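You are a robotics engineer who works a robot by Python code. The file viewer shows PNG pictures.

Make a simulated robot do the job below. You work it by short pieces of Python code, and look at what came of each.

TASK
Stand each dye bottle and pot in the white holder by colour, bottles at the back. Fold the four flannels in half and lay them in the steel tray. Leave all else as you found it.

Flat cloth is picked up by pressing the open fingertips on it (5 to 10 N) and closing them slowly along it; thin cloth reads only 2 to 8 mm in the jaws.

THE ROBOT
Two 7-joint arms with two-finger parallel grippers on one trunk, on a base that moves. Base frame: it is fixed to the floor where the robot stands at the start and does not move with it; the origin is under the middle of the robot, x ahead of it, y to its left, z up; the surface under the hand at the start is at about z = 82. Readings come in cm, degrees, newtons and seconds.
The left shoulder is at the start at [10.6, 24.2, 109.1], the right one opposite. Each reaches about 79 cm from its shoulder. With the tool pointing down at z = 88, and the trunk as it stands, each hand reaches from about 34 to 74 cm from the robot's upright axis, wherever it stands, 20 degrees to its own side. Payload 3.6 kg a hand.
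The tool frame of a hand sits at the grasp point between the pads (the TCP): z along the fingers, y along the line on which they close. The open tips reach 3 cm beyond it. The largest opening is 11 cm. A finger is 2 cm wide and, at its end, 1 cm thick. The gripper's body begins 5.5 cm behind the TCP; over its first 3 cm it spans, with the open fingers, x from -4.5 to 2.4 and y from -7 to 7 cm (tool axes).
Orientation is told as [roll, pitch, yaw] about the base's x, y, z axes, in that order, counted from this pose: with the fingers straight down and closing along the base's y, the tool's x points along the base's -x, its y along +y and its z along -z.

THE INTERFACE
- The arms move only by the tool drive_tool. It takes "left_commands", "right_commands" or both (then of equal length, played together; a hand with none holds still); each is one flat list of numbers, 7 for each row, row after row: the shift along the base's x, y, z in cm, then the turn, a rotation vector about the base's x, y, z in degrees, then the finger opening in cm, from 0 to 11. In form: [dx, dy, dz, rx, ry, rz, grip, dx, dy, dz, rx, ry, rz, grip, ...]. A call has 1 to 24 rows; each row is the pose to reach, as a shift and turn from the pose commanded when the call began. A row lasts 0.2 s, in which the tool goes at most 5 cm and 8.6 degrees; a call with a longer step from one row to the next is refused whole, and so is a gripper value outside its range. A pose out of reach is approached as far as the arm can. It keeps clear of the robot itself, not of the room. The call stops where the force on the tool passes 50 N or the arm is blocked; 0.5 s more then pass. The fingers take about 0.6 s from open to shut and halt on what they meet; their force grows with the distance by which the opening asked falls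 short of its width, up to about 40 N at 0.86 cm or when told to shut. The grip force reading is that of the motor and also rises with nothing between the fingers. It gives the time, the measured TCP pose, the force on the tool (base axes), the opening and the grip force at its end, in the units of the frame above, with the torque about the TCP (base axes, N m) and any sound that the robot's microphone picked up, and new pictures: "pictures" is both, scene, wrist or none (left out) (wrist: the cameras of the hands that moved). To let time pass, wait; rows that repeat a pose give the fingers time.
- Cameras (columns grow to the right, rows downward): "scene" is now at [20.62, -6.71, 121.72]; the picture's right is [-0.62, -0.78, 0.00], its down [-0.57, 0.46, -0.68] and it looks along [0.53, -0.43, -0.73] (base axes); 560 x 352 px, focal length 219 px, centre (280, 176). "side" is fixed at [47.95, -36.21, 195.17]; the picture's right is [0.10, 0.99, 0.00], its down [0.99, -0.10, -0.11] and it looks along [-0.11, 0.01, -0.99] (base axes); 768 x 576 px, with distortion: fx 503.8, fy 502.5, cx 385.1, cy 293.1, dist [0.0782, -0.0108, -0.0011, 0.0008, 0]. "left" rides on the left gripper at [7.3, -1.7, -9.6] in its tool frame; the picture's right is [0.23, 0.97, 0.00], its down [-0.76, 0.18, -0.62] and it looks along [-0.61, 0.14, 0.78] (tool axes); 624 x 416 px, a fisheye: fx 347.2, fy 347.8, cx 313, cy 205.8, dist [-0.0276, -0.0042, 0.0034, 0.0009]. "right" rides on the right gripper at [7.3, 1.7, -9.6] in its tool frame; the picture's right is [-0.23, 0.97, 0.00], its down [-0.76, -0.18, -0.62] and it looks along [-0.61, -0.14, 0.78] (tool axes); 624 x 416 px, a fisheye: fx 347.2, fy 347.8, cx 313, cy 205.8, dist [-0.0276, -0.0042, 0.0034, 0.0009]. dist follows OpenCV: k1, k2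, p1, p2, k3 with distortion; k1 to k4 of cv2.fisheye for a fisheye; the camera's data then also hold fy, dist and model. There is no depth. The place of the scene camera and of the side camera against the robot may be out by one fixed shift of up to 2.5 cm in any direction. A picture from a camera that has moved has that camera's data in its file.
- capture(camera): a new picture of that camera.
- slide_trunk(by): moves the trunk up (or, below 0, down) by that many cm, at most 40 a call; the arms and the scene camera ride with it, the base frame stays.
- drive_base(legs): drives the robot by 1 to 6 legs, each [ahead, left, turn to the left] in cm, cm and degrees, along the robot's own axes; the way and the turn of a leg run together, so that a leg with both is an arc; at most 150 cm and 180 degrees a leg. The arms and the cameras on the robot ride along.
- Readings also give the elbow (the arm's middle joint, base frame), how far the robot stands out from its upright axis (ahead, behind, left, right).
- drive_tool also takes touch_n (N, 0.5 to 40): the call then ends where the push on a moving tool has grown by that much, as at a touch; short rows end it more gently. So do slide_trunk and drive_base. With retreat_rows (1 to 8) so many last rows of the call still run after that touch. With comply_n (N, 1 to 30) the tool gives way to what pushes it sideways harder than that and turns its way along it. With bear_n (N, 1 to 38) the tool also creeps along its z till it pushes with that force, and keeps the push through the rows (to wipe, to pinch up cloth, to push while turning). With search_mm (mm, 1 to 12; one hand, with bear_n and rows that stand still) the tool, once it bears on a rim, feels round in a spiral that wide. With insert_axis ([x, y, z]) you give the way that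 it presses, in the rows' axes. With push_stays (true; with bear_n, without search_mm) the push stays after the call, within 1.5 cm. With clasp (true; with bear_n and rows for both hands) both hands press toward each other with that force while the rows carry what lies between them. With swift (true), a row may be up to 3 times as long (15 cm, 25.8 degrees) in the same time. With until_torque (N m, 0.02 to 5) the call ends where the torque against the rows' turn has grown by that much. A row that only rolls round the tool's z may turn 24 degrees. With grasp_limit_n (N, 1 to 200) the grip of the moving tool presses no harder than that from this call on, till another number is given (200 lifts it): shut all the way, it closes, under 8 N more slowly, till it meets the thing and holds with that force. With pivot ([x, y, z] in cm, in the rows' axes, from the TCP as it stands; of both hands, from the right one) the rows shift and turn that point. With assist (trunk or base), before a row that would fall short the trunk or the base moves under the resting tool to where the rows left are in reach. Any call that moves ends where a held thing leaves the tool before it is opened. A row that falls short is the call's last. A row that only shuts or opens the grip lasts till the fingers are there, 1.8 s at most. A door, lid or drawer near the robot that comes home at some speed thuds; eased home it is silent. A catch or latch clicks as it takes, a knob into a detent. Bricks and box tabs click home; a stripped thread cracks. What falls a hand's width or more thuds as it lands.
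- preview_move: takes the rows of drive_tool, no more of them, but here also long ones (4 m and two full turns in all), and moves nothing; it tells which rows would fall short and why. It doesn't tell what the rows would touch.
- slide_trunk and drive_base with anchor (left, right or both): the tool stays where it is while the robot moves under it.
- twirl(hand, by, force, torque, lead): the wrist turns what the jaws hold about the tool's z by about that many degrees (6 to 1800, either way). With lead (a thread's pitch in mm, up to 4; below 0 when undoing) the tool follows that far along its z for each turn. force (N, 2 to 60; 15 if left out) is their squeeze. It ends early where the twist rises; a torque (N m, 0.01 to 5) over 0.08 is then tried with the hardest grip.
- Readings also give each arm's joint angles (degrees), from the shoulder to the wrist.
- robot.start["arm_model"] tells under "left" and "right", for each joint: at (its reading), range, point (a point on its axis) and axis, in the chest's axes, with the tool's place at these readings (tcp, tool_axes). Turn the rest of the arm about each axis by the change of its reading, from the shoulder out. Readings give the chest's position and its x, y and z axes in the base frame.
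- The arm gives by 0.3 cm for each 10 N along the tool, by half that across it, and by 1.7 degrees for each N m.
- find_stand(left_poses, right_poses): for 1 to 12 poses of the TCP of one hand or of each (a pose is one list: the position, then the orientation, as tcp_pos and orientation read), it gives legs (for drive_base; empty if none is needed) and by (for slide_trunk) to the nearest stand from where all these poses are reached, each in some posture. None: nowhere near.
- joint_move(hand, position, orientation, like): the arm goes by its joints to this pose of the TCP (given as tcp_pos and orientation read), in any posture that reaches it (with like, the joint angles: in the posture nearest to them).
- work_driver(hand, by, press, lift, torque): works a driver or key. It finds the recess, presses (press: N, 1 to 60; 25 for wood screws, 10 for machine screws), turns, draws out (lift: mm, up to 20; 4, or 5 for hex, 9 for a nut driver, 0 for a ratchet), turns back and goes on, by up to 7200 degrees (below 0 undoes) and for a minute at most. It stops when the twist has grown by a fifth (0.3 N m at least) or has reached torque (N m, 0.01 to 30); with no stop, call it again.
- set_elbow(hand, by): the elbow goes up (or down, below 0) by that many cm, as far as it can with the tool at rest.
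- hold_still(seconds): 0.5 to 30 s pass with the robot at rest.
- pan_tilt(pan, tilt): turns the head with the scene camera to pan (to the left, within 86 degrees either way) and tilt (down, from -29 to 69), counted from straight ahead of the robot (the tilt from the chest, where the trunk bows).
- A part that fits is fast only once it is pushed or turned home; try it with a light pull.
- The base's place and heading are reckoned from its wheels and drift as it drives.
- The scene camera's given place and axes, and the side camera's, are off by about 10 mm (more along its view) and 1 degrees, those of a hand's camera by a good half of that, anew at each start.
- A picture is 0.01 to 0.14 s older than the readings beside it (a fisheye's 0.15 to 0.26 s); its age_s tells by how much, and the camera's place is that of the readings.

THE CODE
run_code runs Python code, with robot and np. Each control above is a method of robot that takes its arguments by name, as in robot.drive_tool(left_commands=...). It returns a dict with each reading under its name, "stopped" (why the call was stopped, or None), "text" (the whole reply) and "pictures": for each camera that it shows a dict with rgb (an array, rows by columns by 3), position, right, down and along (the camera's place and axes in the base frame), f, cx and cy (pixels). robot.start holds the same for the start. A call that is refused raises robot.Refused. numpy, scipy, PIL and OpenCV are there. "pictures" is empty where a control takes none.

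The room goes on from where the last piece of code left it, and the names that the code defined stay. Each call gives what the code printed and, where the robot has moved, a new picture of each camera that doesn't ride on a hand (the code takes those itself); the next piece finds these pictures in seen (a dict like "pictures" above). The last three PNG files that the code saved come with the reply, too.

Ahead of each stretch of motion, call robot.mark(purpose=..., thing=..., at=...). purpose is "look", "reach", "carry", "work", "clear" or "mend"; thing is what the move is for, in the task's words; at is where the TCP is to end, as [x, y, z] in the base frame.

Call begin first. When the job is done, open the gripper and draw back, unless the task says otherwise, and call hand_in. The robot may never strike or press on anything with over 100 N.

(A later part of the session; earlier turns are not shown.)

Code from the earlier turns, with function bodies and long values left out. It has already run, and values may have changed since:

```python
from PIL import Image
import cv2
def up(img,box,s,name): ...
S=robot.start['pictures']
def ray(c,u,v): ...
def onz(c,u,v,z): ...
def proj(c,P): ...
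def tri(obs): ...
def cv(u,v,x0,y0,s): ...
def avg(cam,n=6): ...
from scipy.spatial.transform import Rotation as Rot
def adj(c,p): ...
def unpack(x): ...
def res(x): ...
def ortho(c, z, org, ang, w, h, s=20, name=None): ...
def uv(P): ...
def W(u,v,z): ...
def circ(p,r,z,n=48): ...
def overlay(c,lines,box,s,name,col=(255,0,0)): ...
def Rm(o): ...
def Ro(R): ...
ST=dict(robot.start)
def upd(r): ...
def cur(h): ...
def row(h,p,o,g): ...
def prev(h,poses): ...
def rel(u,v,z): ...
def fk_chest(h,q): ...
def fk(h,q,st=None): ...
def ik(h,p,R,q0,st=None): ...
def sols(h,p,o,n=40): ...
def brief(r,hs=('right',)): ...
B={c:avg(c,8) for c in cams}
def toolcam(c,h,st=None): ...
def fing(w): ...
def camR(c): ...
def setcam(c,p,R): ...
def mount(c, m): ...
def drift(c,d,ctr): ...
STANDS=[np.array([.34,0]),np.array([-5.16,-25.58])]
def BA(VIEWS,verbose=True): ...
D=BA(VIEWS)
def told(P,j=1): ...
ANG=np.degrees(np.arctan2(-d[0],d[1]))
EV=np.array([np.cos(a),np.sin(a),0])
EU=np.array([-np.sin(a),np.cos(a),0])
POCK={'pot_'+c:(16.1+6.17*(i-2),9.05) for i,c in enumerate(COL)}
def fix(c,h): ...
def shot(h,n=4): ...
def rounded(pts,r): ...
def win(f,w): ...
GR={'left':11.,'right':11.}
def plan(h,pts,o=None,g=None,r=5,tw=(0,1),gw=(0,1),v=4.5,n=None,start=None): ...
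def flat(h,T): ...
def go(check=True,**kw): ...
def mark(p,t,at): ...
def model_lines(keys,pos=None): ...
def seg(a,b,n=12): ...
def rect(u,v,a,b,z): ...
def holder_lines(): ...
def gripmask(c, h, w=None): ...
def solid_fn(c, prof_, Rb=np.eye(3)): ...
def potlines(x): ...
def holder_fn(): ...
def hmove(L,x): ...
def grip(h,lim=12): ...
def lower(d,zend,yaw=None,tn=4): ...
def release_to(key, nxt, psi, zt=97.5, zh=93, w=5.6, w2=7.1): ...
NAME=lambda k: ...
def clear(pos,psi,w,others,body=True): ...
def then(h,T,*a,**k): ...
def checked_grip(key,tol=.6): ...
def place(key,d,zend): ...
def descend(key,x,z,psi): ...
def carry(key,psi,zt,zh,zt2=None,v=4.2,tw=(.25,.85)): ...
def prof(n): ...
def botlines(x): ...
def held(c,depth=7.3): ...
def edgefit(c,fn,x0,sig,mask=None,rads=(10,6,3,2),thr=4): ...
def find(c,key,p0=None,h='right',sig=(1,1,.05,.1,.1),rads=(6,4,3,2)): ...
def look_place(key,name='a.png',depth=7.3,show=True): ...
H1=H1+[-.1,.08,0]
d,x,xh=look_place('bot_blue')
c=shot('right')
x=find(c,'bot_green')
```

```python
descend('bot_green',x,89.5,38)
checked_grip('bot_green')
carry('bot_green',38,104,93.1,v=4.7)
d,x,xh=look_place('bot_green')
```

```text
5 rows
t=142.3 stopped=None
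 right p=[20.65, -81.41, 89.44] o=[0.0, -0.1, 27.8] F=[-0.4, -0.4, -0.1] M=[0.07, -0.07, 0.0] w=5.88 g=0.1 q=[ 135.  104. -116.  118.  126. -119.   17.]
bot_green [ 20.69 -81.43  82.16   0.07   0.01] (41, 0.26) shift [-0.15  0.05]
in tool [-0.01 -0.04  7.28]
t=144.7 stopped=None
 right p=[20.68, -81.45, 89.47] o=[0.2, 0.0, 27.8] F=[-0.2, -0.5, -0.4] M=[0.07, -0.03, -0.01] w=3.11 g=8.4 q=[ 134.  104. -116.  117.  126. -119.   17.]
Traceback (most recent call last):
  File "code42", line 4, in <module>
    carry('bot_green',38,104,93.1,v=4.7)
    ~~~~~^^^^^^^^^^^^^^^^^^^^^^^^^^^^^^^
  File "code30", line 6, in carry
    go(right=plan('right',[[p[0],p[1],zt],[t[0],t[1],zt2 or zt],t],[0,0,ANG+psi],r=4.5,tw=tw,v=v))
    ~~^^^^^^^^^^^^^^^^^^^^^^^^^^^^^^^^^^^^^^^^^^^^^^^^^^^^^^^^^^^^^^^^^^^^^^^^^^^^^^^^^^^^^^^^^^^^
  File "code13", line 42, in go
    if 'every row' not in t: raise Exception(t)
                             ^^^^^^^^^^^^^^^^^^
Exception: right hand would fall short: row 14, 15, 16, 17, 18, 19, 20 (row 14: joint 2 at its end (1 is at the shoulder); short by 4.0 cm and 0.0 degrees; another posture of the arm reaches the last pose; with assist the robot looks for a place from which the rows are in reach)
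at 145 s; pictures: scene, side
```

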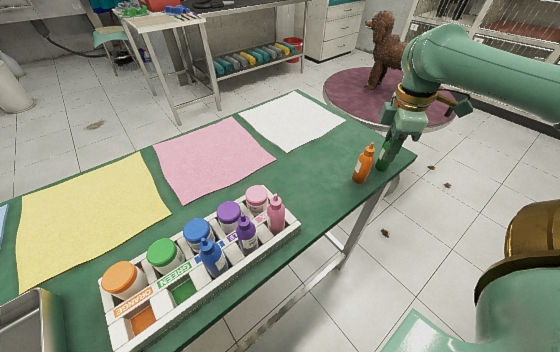

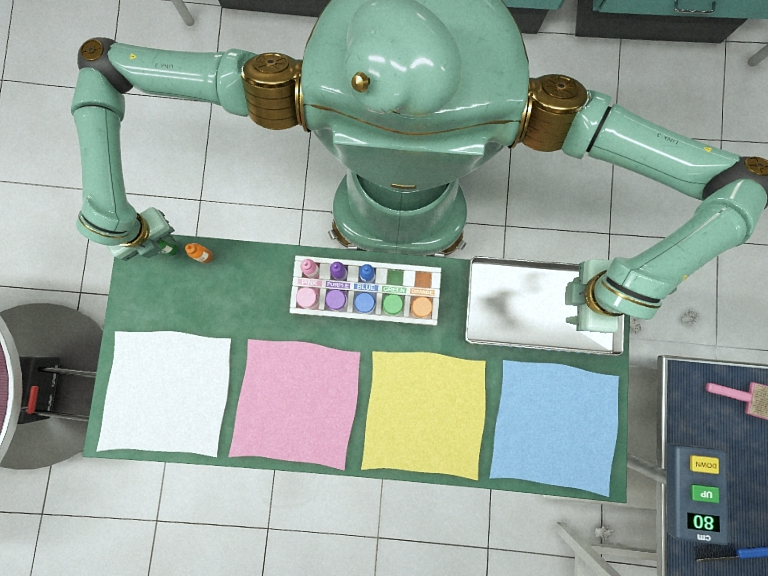

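```python
p=cur('right')[0];t=W(*POCK['bot_green'],93.1)
cands={'a':[[p[0],p[1],94],W(-24,9,99),W(-5,9,104),[t[0],t[1],104],t],
'b':[[p[0],p[1],93],W(-26,12,97),W(0,10,104),[t[0],t[1],104],t],
'c':[[p[0],p[1],100],W(-18,8,104),[t[0],t[1],104],t]}
for k,w in cands.items():
    T=plan('right',w,[0,0,ANG+38],r=[4]+[8]*(len(w)-3)+[4.5],v=4.7)
    print(k,len(T),robot.preview_move(right_commands=flat('right',T))['text'])
```

```text
a 20 every row is in reach
b 20 every row is in reach
c 20 every row is in reach
at 145 s; pictures: scene, side
```

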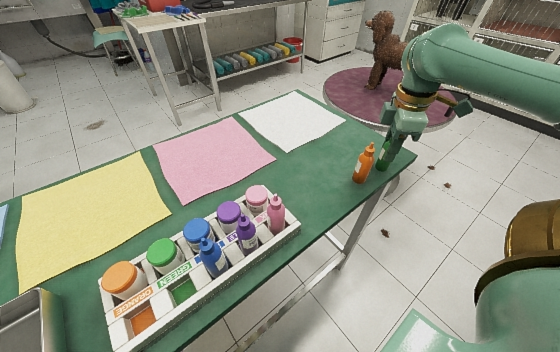

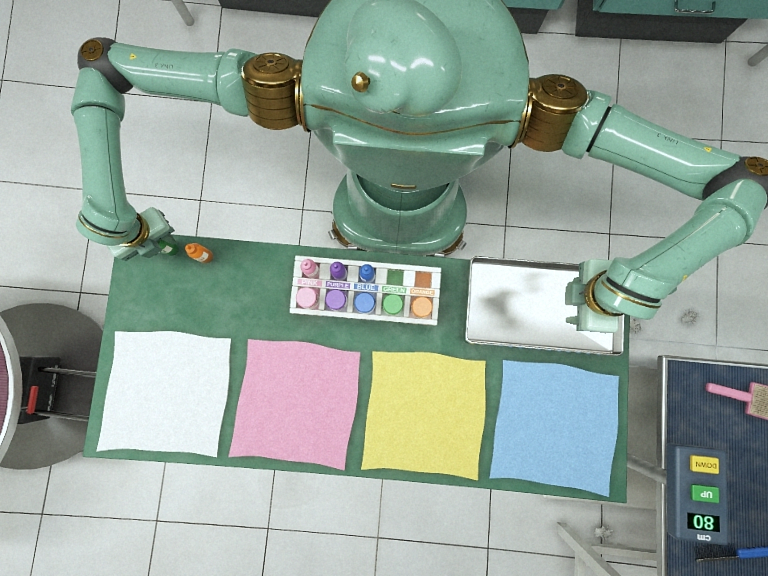

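```python
w=[[p[0],p[1],95],W(-25.5,10,100),W(-5,9,104),[t[0],t[1],104],t]
mark('carry','green dye bottle',t-[0,0,2.9])
go(right=plan('right',w,[0,0,ANG+38],r=[4,8,8,4.5],v=4.4))
d,x,xh=look_place('bot_green')
```

```text
21 rows
t=149.4 stopped=None
 right p=[32.43, -32.67, 93.05] o=[-0.1, 0.2, 27.6] F=[-0.5, -0.4, -0.6] M=[0.06, -0.08, 0.0] w=3.11 g=8.4 q=[ 127.   12. -106.  117.  131.  -84.   85.]
held [ 32.42 -32.7   85.74   0.16  -0.1 ] (37, 0.01) in tool [-0.   -0.01  7.31] | holder [-0.11  0.02  0.03  0.26  0.05 -0.4 ] (58, 0.24) | pocket - foot [-0.04  0.09 -1.04]
at 149 s; pictures: scene, side, a.png
```

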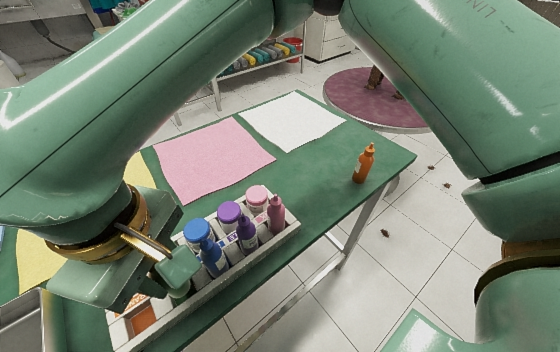

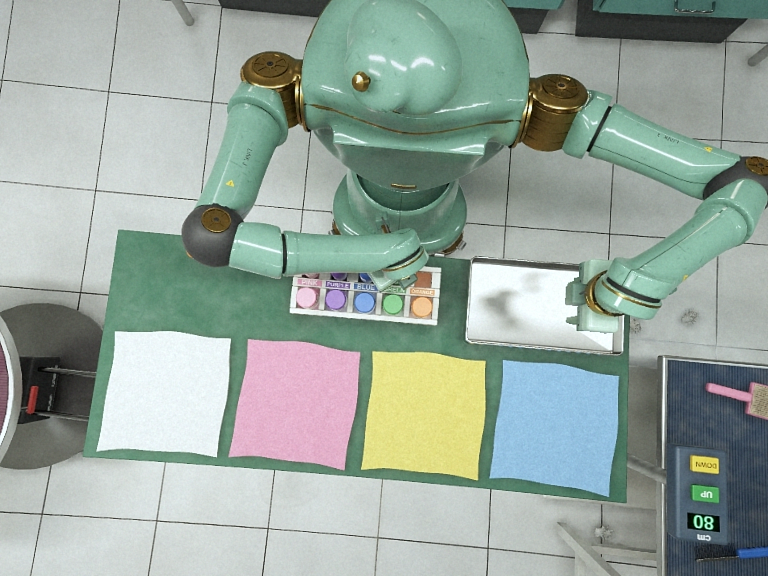

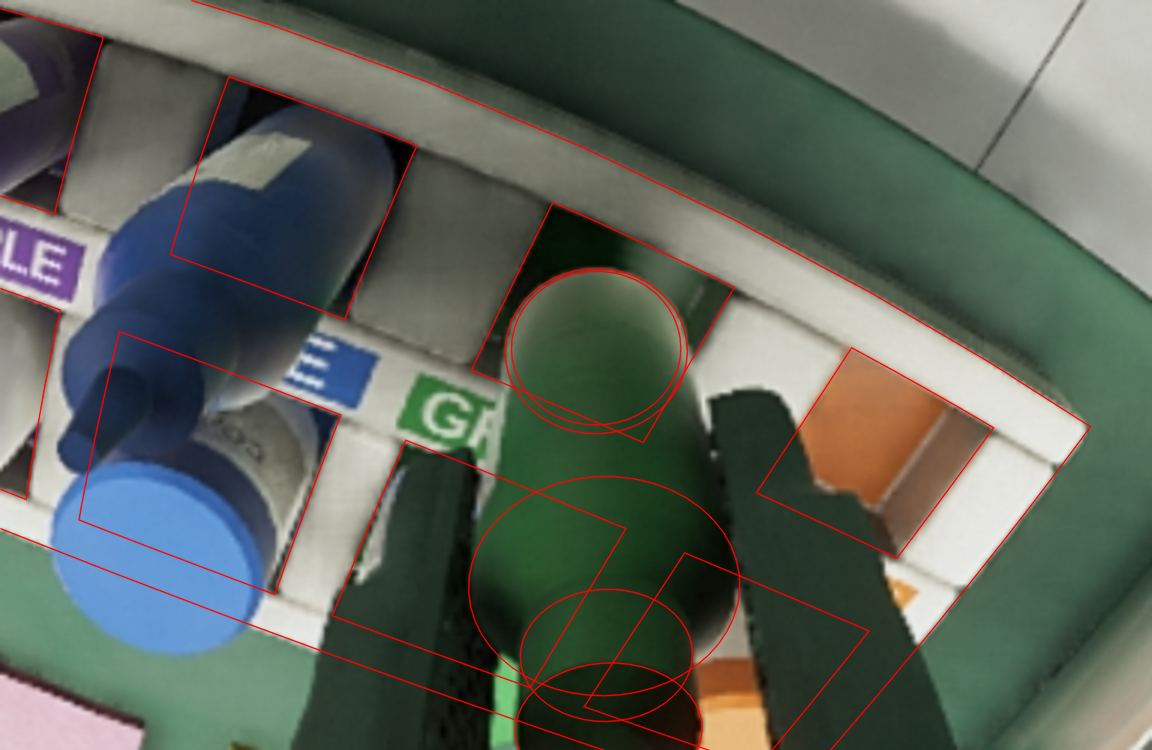

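```python
place('bot_green',d,90.2)
release_to('bot_green','bot_orange',38,zt=101.5,zh=95,w=4.4,w2=6.0)
c=shot('right');x=find(c,'bot_orange')
overlay(c,botlines(x),(120,0,504,250),3,'a.png');
```

```text
13 rows
t=152.4 stopped=stopped in row 13 (right hand): the force on the tool changed by as much as was asked; the commanded pose now lies on the row's line, as far along as the tool got
 right p=[32.46, -32.47, 90.25] o=[-0.1, 0.2, 27.5] F=[-0.5, -0.5, -0.9] M=[0.07, -0.08, 0.0] w=3.11 g=8.8 q=[ 124.   11. -108.  117.  126.  -82.   86.]
20 rows
t=157.4 stopped=None
 right p=[23.31, -74.12, 95.08] o=[-0.2, -0.2, 27.4] F=[-0.7, -0.4, 0.0] M=[0.06, -0.11, 0.0] w=6.02 g=0.1 q=[ 141.   95. -115.  126.  139. -126.   39.]
bot_orange [ 23.19 -74.13  82.11   0.1   -0.1 ] (78, 0.28) shift [-0.13 -0.  ]
at 157 s; pictures: scene, side, a.png
```

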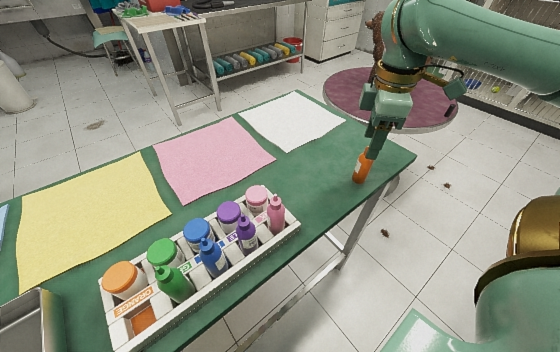

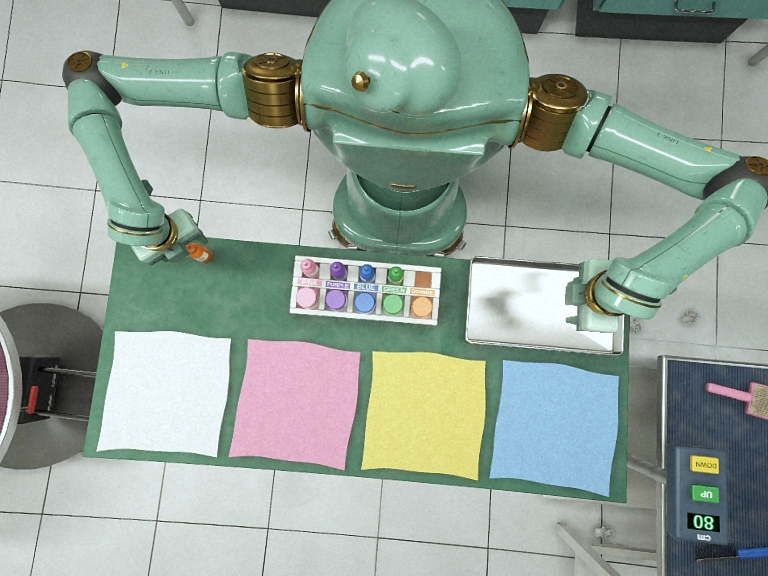

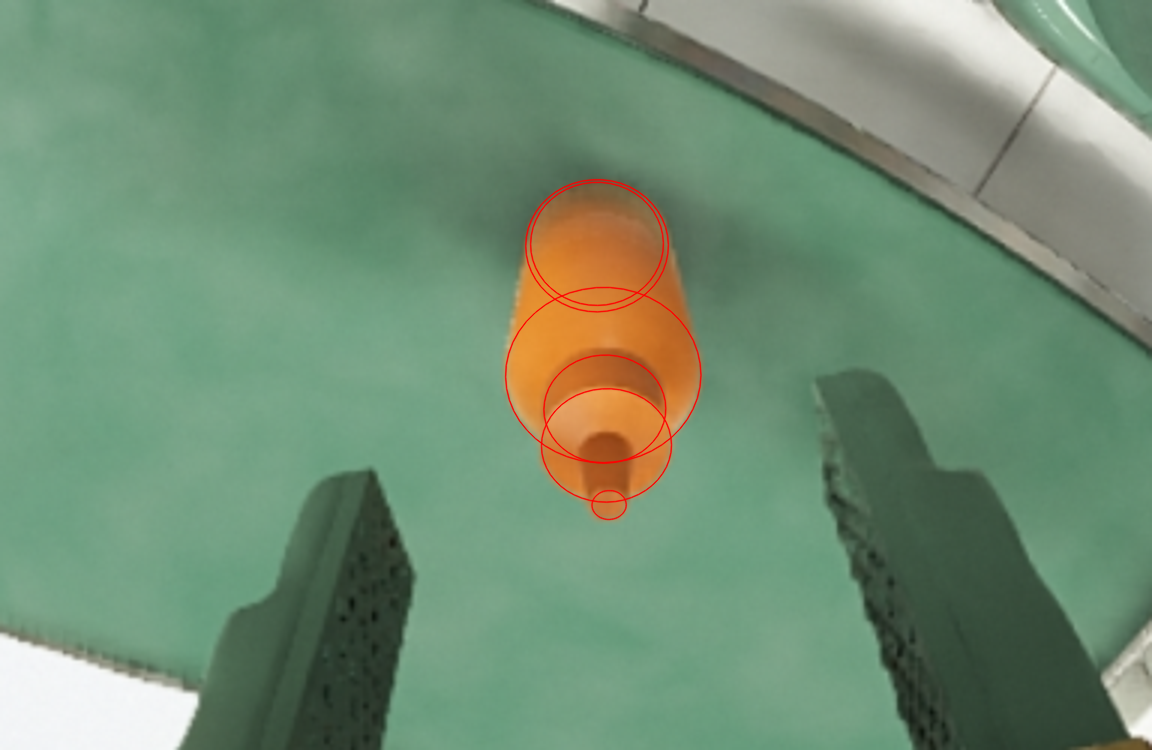

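```python
descend('bot_orange',x,89.5,38)
checked_grip('bot_orange')
p=cur('right')[0];t=W(*POCK['bot_orange'],93.1)
w=[[p[0],p[1],94],W(-17,10,99.5),W(0,10,104),[t[0],t[1],104],t]
mark('carry','orange dye bottle',t-[0,0,2.9])
go(right=plan('right',w,[0,0,ANG+38],r=[4,8,8,4.5],v=4.4))
d,x,xh=look_place('bot_orange')
```

```text
5 rows
t=158.6 stopped=None
 right p=[23.17, -74.07, 89.45] o=[-0.1, -0.1, 27.4] F=[-0.3, -0.6, 0.1] M=[0.08, -0.05, -0.01] w=6.02 g=0.1 q=[ 135.   96. -121.  127.  124. -113.   31.]
bot_orange [ 23.08 -74.03  82.14   0.01  -0.01] (48, 0.23) shift [-0.24  0.09]
in tool [0.08 0.09 7.31]
t=161.0 stopped=None
 right p=[23.18, -74.14, 89.46] o=[0.0, 0.0, 27.4] F=[-0.5, -0.6, 0.2] M=[0.08, -0.08, 0.0] w=3.13 g=11.4 q=[ 135.   96. -121.  127.  125. -113.   31.]
21 rows
t=165.4 stopped=None
 right p=[33.62, -26.48, 93.09] o=[0.2, 0.3, 27.3] F=[-0.6, -0.4, -0.5] M=[0.07, -0.09, 0.0] w=3.09 g=9.9 q=[ 132.   -1. -109.  106.  136.  -78.   80.]
held [ 33.58 -26.49  85.78   0.33   0.05] (36, 0.02) in tool [-0.   -0.02  7.31] | holder [-0.14  0.18 -0.31  0.11  0.13 -0.49] (47, 0.22) | pocket - foot [-0.04  0.1  -1.43]
at 165 s; pictures: scene, side, a.png
```

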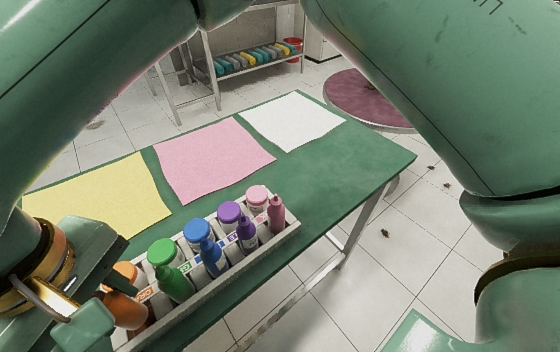

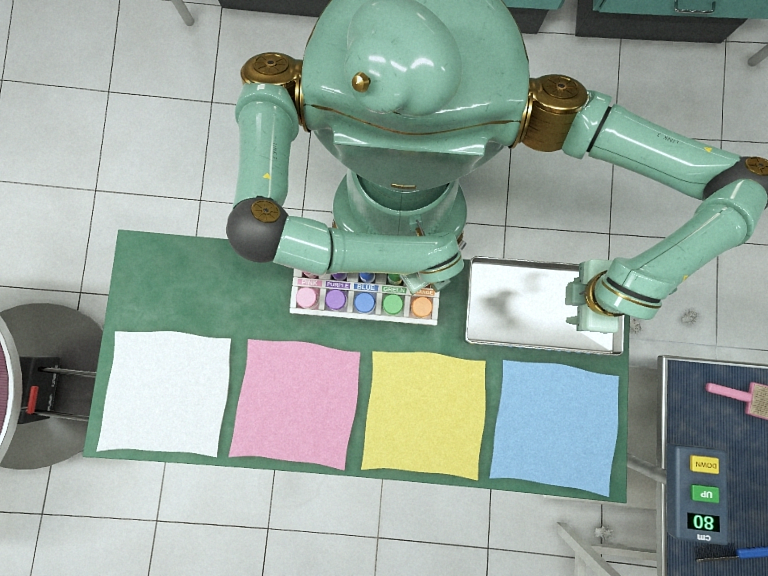

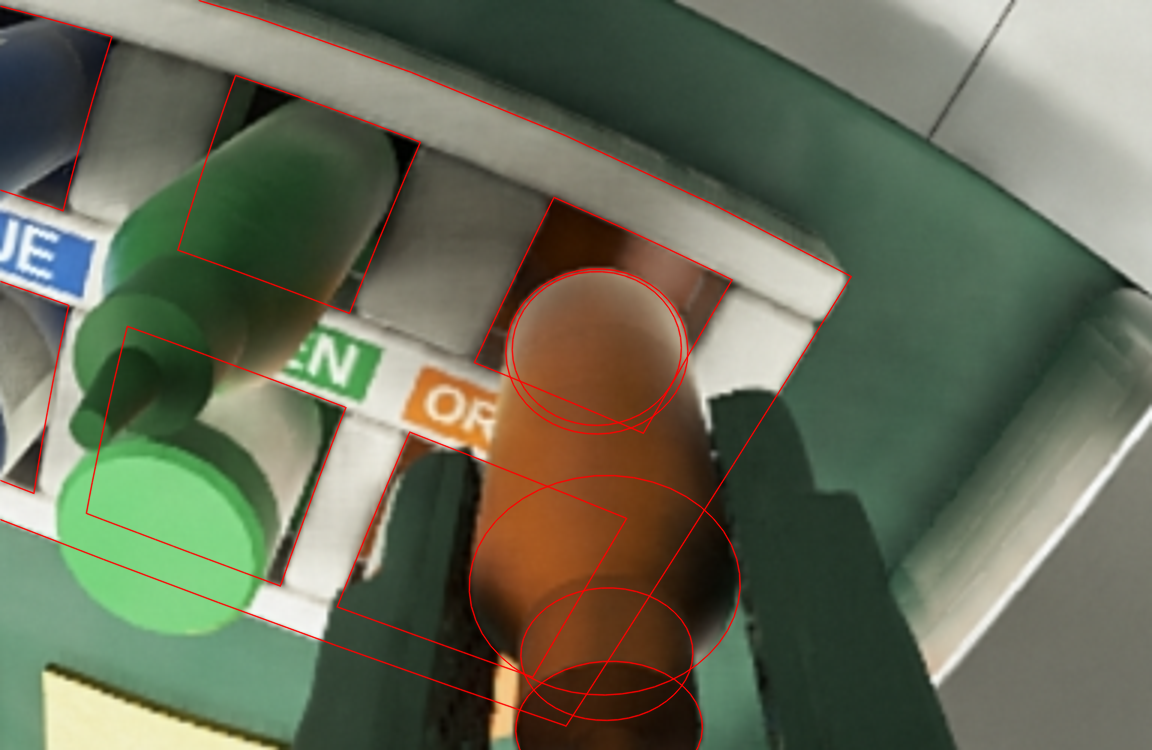

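```python
place('bot_orange',d,90.2)
cb=fix(B['scene'],'scene')
print('foot',uv(onz(cb,*cv(1035,760,80,80,4),0)))
ca=fix(S['scene'],'scene');print('bar',[ (uv(P),P[2],e) for P,e in [tri([(ca,*cv(745,865,260,70,5)),(cb,*cv(1045,705,80,80,4))])]])
print('robot',uv(ST['robot x, y, heading'][:2]))
def sidecam(n=8):
    c=fix(avg('side',n),'side');return drift(c,-D['dr'][1],STANDS[1])
cs=sidecam()
im=ortho(cs,82.35,W(-40,16,0),ANG,116,32,13);Image.fromarray(im).save('a.png')
c=shot('left');ortho(c,82.35,W(14,16,0),ANG,62,32,24,'b.png');
```

```text
13 rows
t=168.5 stopped=stopped in row 13 (right hand): the force on the tool changed by as much as was asked; the commanded pose now lies on the row's line, as far along as the tool got
 right p=[33.61, -26.39, 90.27] o=[0.1, 0.3, 27.3] F=[-0.6, -0.1, -0.6] M=[0.02, -0.09, -0.01] w=3.09 g=10.6 q=[ 129.   -2. -111.  106.  132.  -75.   81.]
foot [-34.73  -0.65]
bar [(array([-31.31,   0.08]), np.float64(21.415935530206472), [0.29, 0.29])]
robot [ 22.34 -35.33]
at 168 s; pictures: scene, side, a.png, b.png
```

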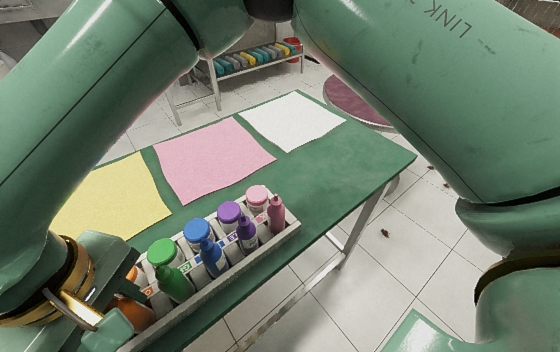

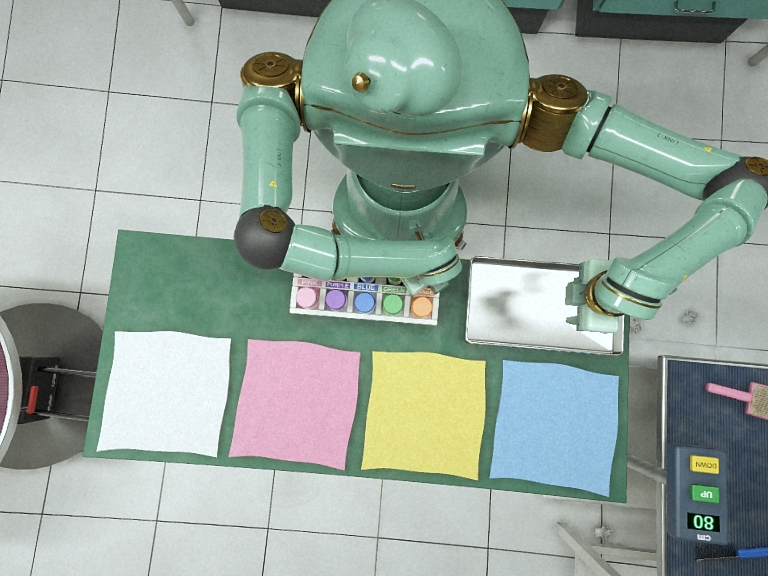

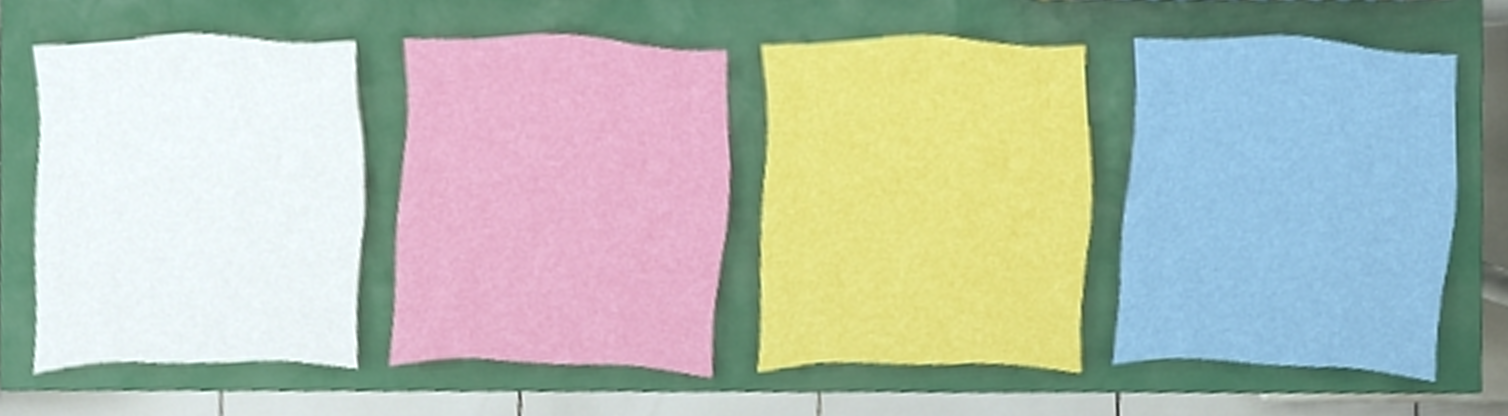

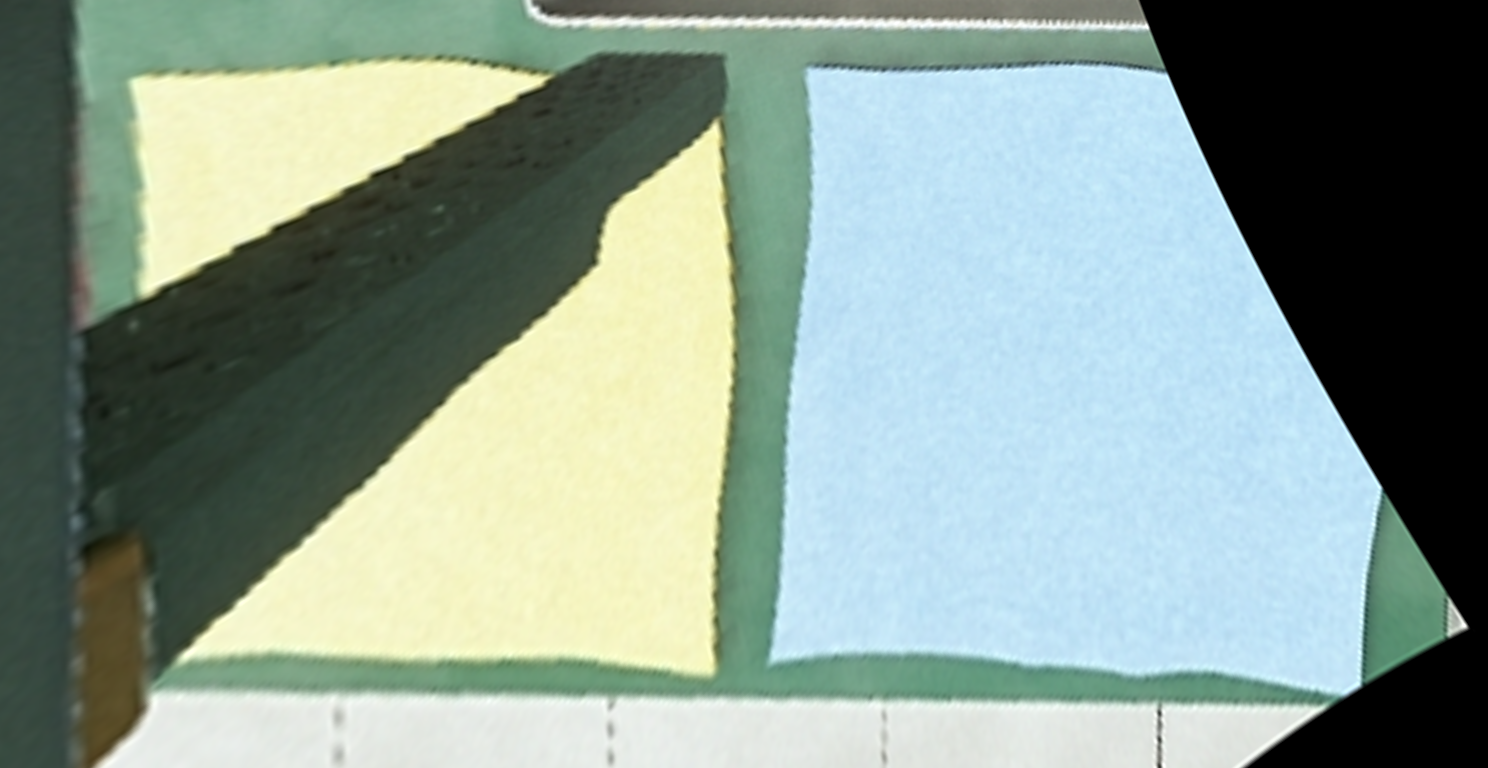

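```python
p,R=cur('right');mark('clear','orange dye bottle',p+[0,0,9])
r=robot.drive_tool(right_commands=[0,0,0,0,0,0,4.5]);GR['right']=4.5;upd(r)
du,dv=14.2,2.5
tr=W(21.2-du,31.7-dv,95);tl=W(41.2-du,31.7-dv,95)
p=cur('right')[0]
TR=plan('right',[[p[0],p[1],101.5],W(14,20,101),tr],[0,0,ANG+90],4.6,r=[4,8],tw=(.2,.95),n=17)
TL=plan('left',[W(44,26,102),tl],[0,0,ANG-90],4.6,r=8,n=14);TL=[(*cur('left'),GR['left'])]*3+TL
mark('reach','yellow flannel',W(21.2,31.7,85.4))
go(left=TL,right=TR)
r=robot.drive_base(legs=[[dv,du,0]]);brief(r,('left','right'));print(r['robot x, y, heading'],uv(r['robot x, y, heading'][:2]))
cl=shot('left');cr=shot('right');cs=sidecam()
Image.fromarray(np.vstack([np.hstack([ortho(cr,82.35,W(14,16,0),ANG,34,32,20),ortho(cl,82.35,W(14,16,0),ANG,34,32,20)]),cv2.resize(np.hstack([cr['rgb'],cl['rgb']]),(1360,453))])).save('a.png')
```

```text
17 rows
t=173.4 stopped=None
 left p=[59.12, -32.86, 95.08] o=[-0.3, 0.1, -100.5] F=[-0.1, 0.6, 0.1] M=[-0.09, -0.02, 0.01] w=4.56 g=0.0 q=[ 106.    2.  -83.   46.  128. -120.   -5.]
 right p=[55.53, -52.48, 95.01] o=[0.0, -0.3, 79.8] F=[-0.6, -0.4, 0.0] M=[0.05, -0.08, -0.01] w=4.51 g=0.1 q=[ 110.   20.  -92.   61.  133. -113.  -12.]
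t=175.1 stopped=None
 left p=[64.11, -19.11, 95.04] o=[0.1, 0.0, -100.4] F=[-0.1, 0.8, 0.2] M=[-0.09, -0.02, 0.0] w=4.56 g=0.2 q=[ 106.    2.  -83.   47.  128. -119.   -5.]
 right p=[60.56, -38.81, 95.02] o=[0.0, -0.2, 80.0] F=[-0.4, -0.4, -0.2] M=[0.07, -0.07, 0.0] w=4.51 g=0.0 q=[ 110.   20.  -92.   61.  133. -113.  -12.]
[0.25, -12.05, -10.1] [ 36.63 -32.49]
at 175 s; pictures: scene, side, a.png
```

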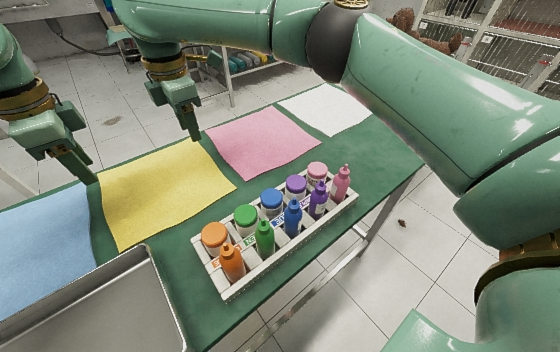

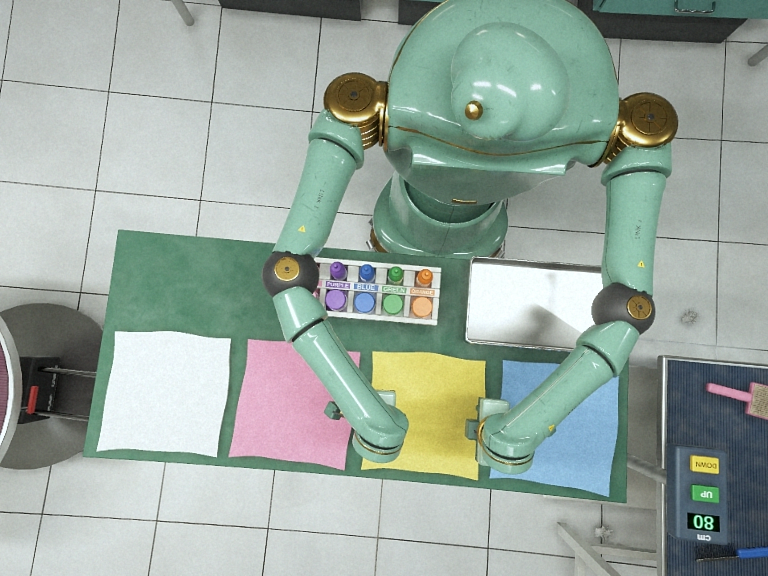

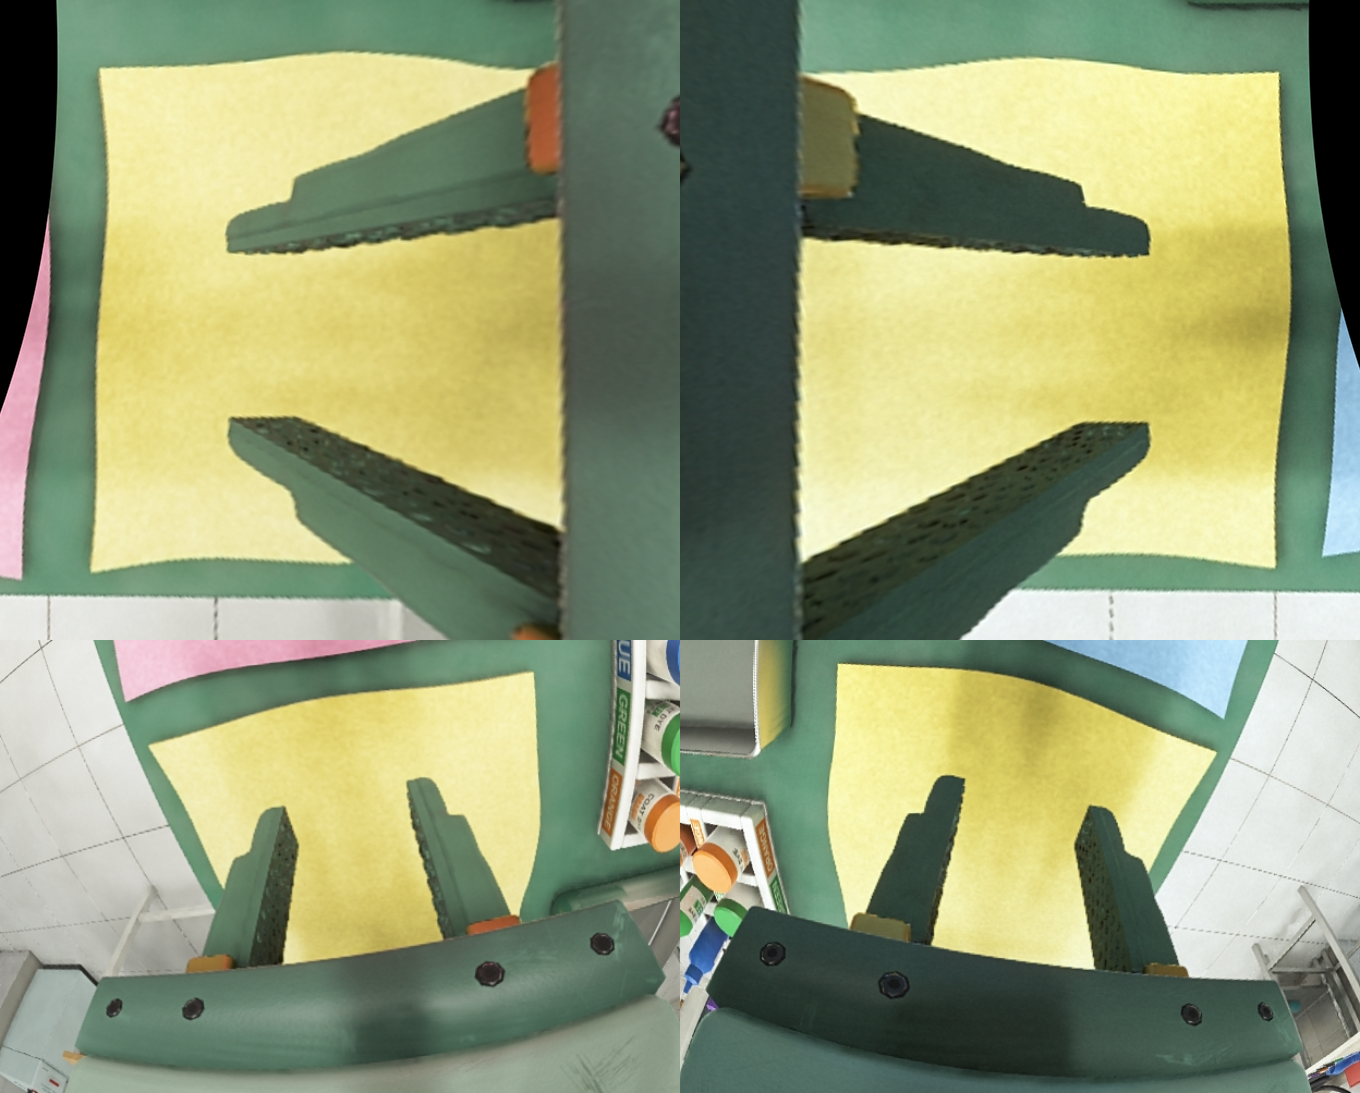

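```python
def down_to(name,pr,pl,z=85.85,g=4.6):
    tr=W(*pr,z);tl=W(*pl,z);mark('reach',name,tr)
    yaw=ANG+np.degrees(np.arctan2(-(pl[1]-pr[1]),pl[0]-pr[0]))
    Ts={}
    for h,t,s in(('left',tl,-90),('right',tr,90)):
        Ts[h]=plan(h,[t+[0,0,3],t],[0,0,yaw+s],g,r=2,tw=(0,.7),n=7)
    return go(**Ts)
def pinch(name,f=7):
    mark('work',name,cur('right')[0]-[0,0,.4])
    a={h+'_commands':[x for g in [GR[h]]*3+list(np.linspace(GR[h],0,11)[1:])+[0] for x in [0,0,0,0,0,0,float(g)]] for h in('left','right')}
    r=robot.drive_tool(**a,bear_n=f,grasp_limit_n=200);GR['left']=GR['right']=0.;brief(r,('left','right'));return r
def both(name='a.png'):
    cl=shot('left',2);cr=shot('right',2);Image.fromarray(np.hstack([cr['rgb'],cl['rgb']])).save(name);return cl,cr
down_to('yellow flannel',(21.2,31.9),(41.6,31.9))
r=pinch('yellow flannel');print(r['text'][:300])
cl,cr=both()
cs=sidecam(3);ortho(cs,82.35,W(10,12,0),ANG,44,38,20,'b.png');
```

```text
7 rows
t=176.8 stopped=None
 left p=[64.39, -18.97, 85.89] o=[0.1, 0.1, -100.4] F=[-0.4, 0.3, 0.4] M=[-0.03, -0.06, -0.01] w=4.56 g=0.1 q=[  97.    2.  -84.   46.  116. -109.  -11.]
 right p=[60.71, -39.14, 85.81] o=[0.2, -0.2, 79.3] F=[-0.5, -0.4, 0.0] M=[0.06, -0.08, 0.0] w=4.51 g=0.0 q=[ 100.   20.  -92.   60.  121. -104.  -17.]
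t=181.7 stopped=stopped in row 12 (left hand): the held thing left the tool; the commanded pose is now the measured one
 left p=[64.38, -19.1, 85.19] o=[0.1, -0.1, -100.6] F=[-0.7, 0.9, 2.3] M=[-0.05, 0.01, 0.0] w=0.61 g=3.9 q=[  96.    2.  -83.   46.  114. -108.  -12.]
 right p=[60.65, -38.99, 85.43] o=[-0.1, 0.0, 79.3] F=[-1.7, -0.6, 3.0] M=[0.04, -0.04, -0.01] w=0.42 g=39.9 q=[ 100.   20.  -92.   61.  120. -103.  -17.]
clock: 181.7
left_tcp_pos: [64.38, -19.1, 85.19]
left_orientation: [0.1, -0.1, -100.6]
left_ft_force: [-0.7, 0.9, 2.3]
left_mean force: [-0.66, 0.83, 5.7]
left_moment: [-0.05, 0.01, 0.0]
left_gripper_width: 0.61
left_grasp_force: 3.9
left_joint angles: [96.1, 2.0, -83.4, 45.7, 114.5, -107.9, -12.3]
at 182 s; pictures: scene, side, a.png, b.png
```

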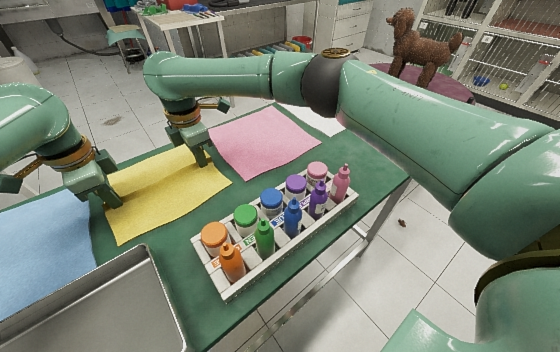

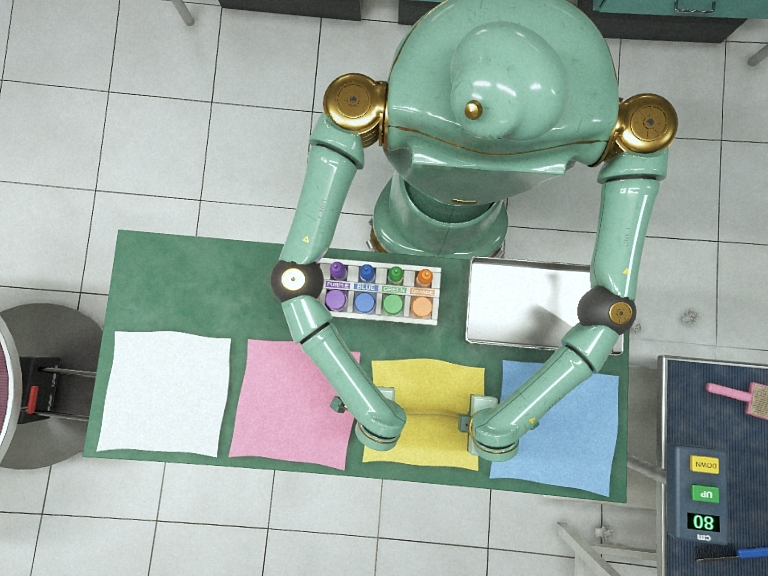

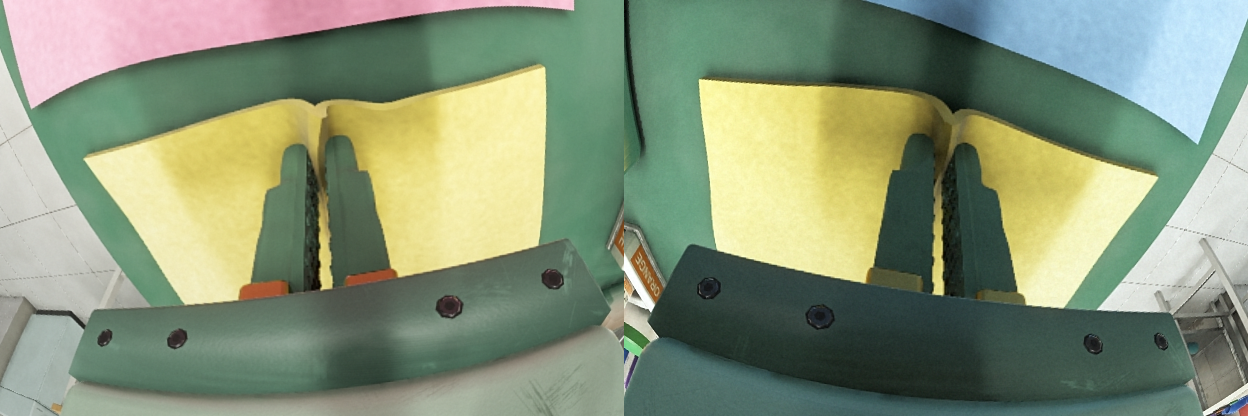

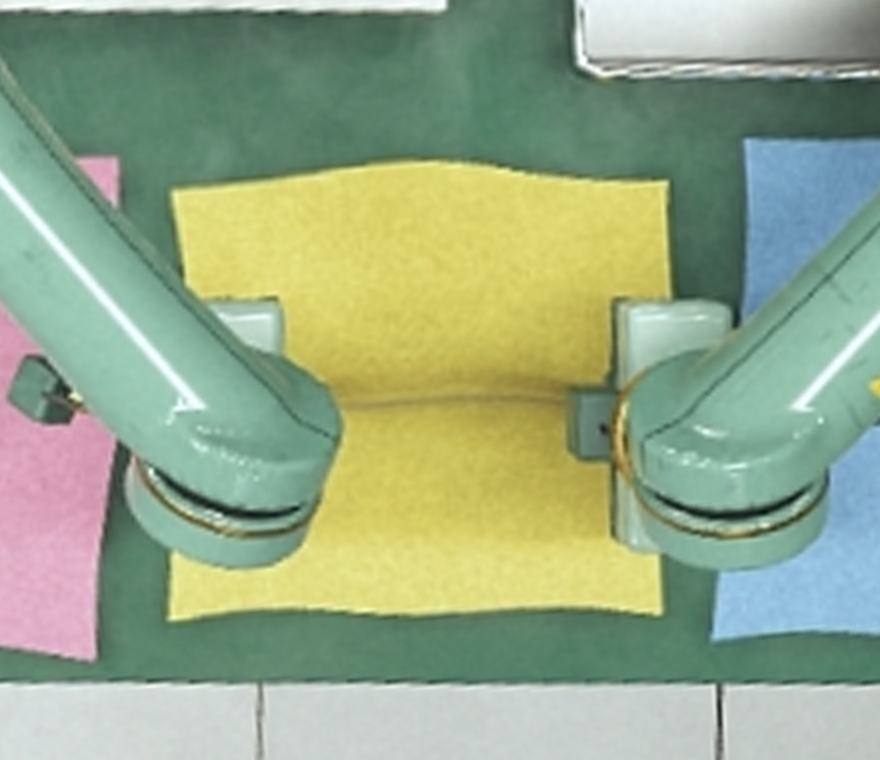

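```python
r=robot.drive_tool(left_commands=[0,0,0,0,0,0,0]);brief(r,('left',));upd(r)
assert .15<r['left_gripper_width']<.9
def pair(pts,r=5,v=3.,n=None,g=None,gw=(0,1),rot=None,tw=(0,1),start=None):
    # both hands along the same shifts (u,v,z) from where they are
    Ts={}
    for h in('left','right'):
        s=start[h][-1] if start else (*cur(h),GR[h]);p=s[0]
        o=None if rot is None else Rot.from_rotvec(np.radians(rot)*EU).as_matrix()@s[1]
        Ts[h]=(start[h] if start else [])+plan(h,[p+a*EU+b*EV+[0,0,c] for a,b,c in pts],o,g,r=r,v=v,n=n,gw=gw,tw=tw,start=s)
    return Ts
def mid(): m=(cur('left')[0]+cur('right')[0])/2;return np.r_[uv(m),m[2]]
m=mid();print(m)
mark('work','yellow flannel',cur('right')[0]+[0,0,13])
go(**pair([(0,0,14)],v=2.2))
cl,cr=both()
up(shot('scene')['rgb'],(0,40,280,280),4,'b.png')
```

```text
t=182.1 stopped=None
 left p=[64.39, -19.1, 85.17] o=[0.1, -0.1, -100.6] F=[-0.6, 0.3, 2.6] M=[-0.02, 0.02, 0.01] w=0.42 g=40.1 q=[  96.    2.  -83.   46.  114. -108.  -12.]
[31.31 31.85 85.3 ]
10 rows
t=184.3 stopped=None
 left p=[64.47, -19.13, 99.06] o=[0.0, -0.1, -100.6] F=[-0.4, -0.1, -0.1] M=[-0.04, -0.01, 0.0] w=0.42 g=40.4 q=[ 110.    0.  -79.   42.  130. -126.   -4.]
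 right p=[60.69, -39.05, 99.34] o=[-0.1, -0.2, 79.5] F=[-0.6, 0.0, -0.3] M=[0.08, -0.12, -0.01] w=0.59 g=5.6 q=[ 114.   19.  -90.   58.  137. -120.   -9.]
at 186 s; pictures: scene, side, a.png, b.png
```

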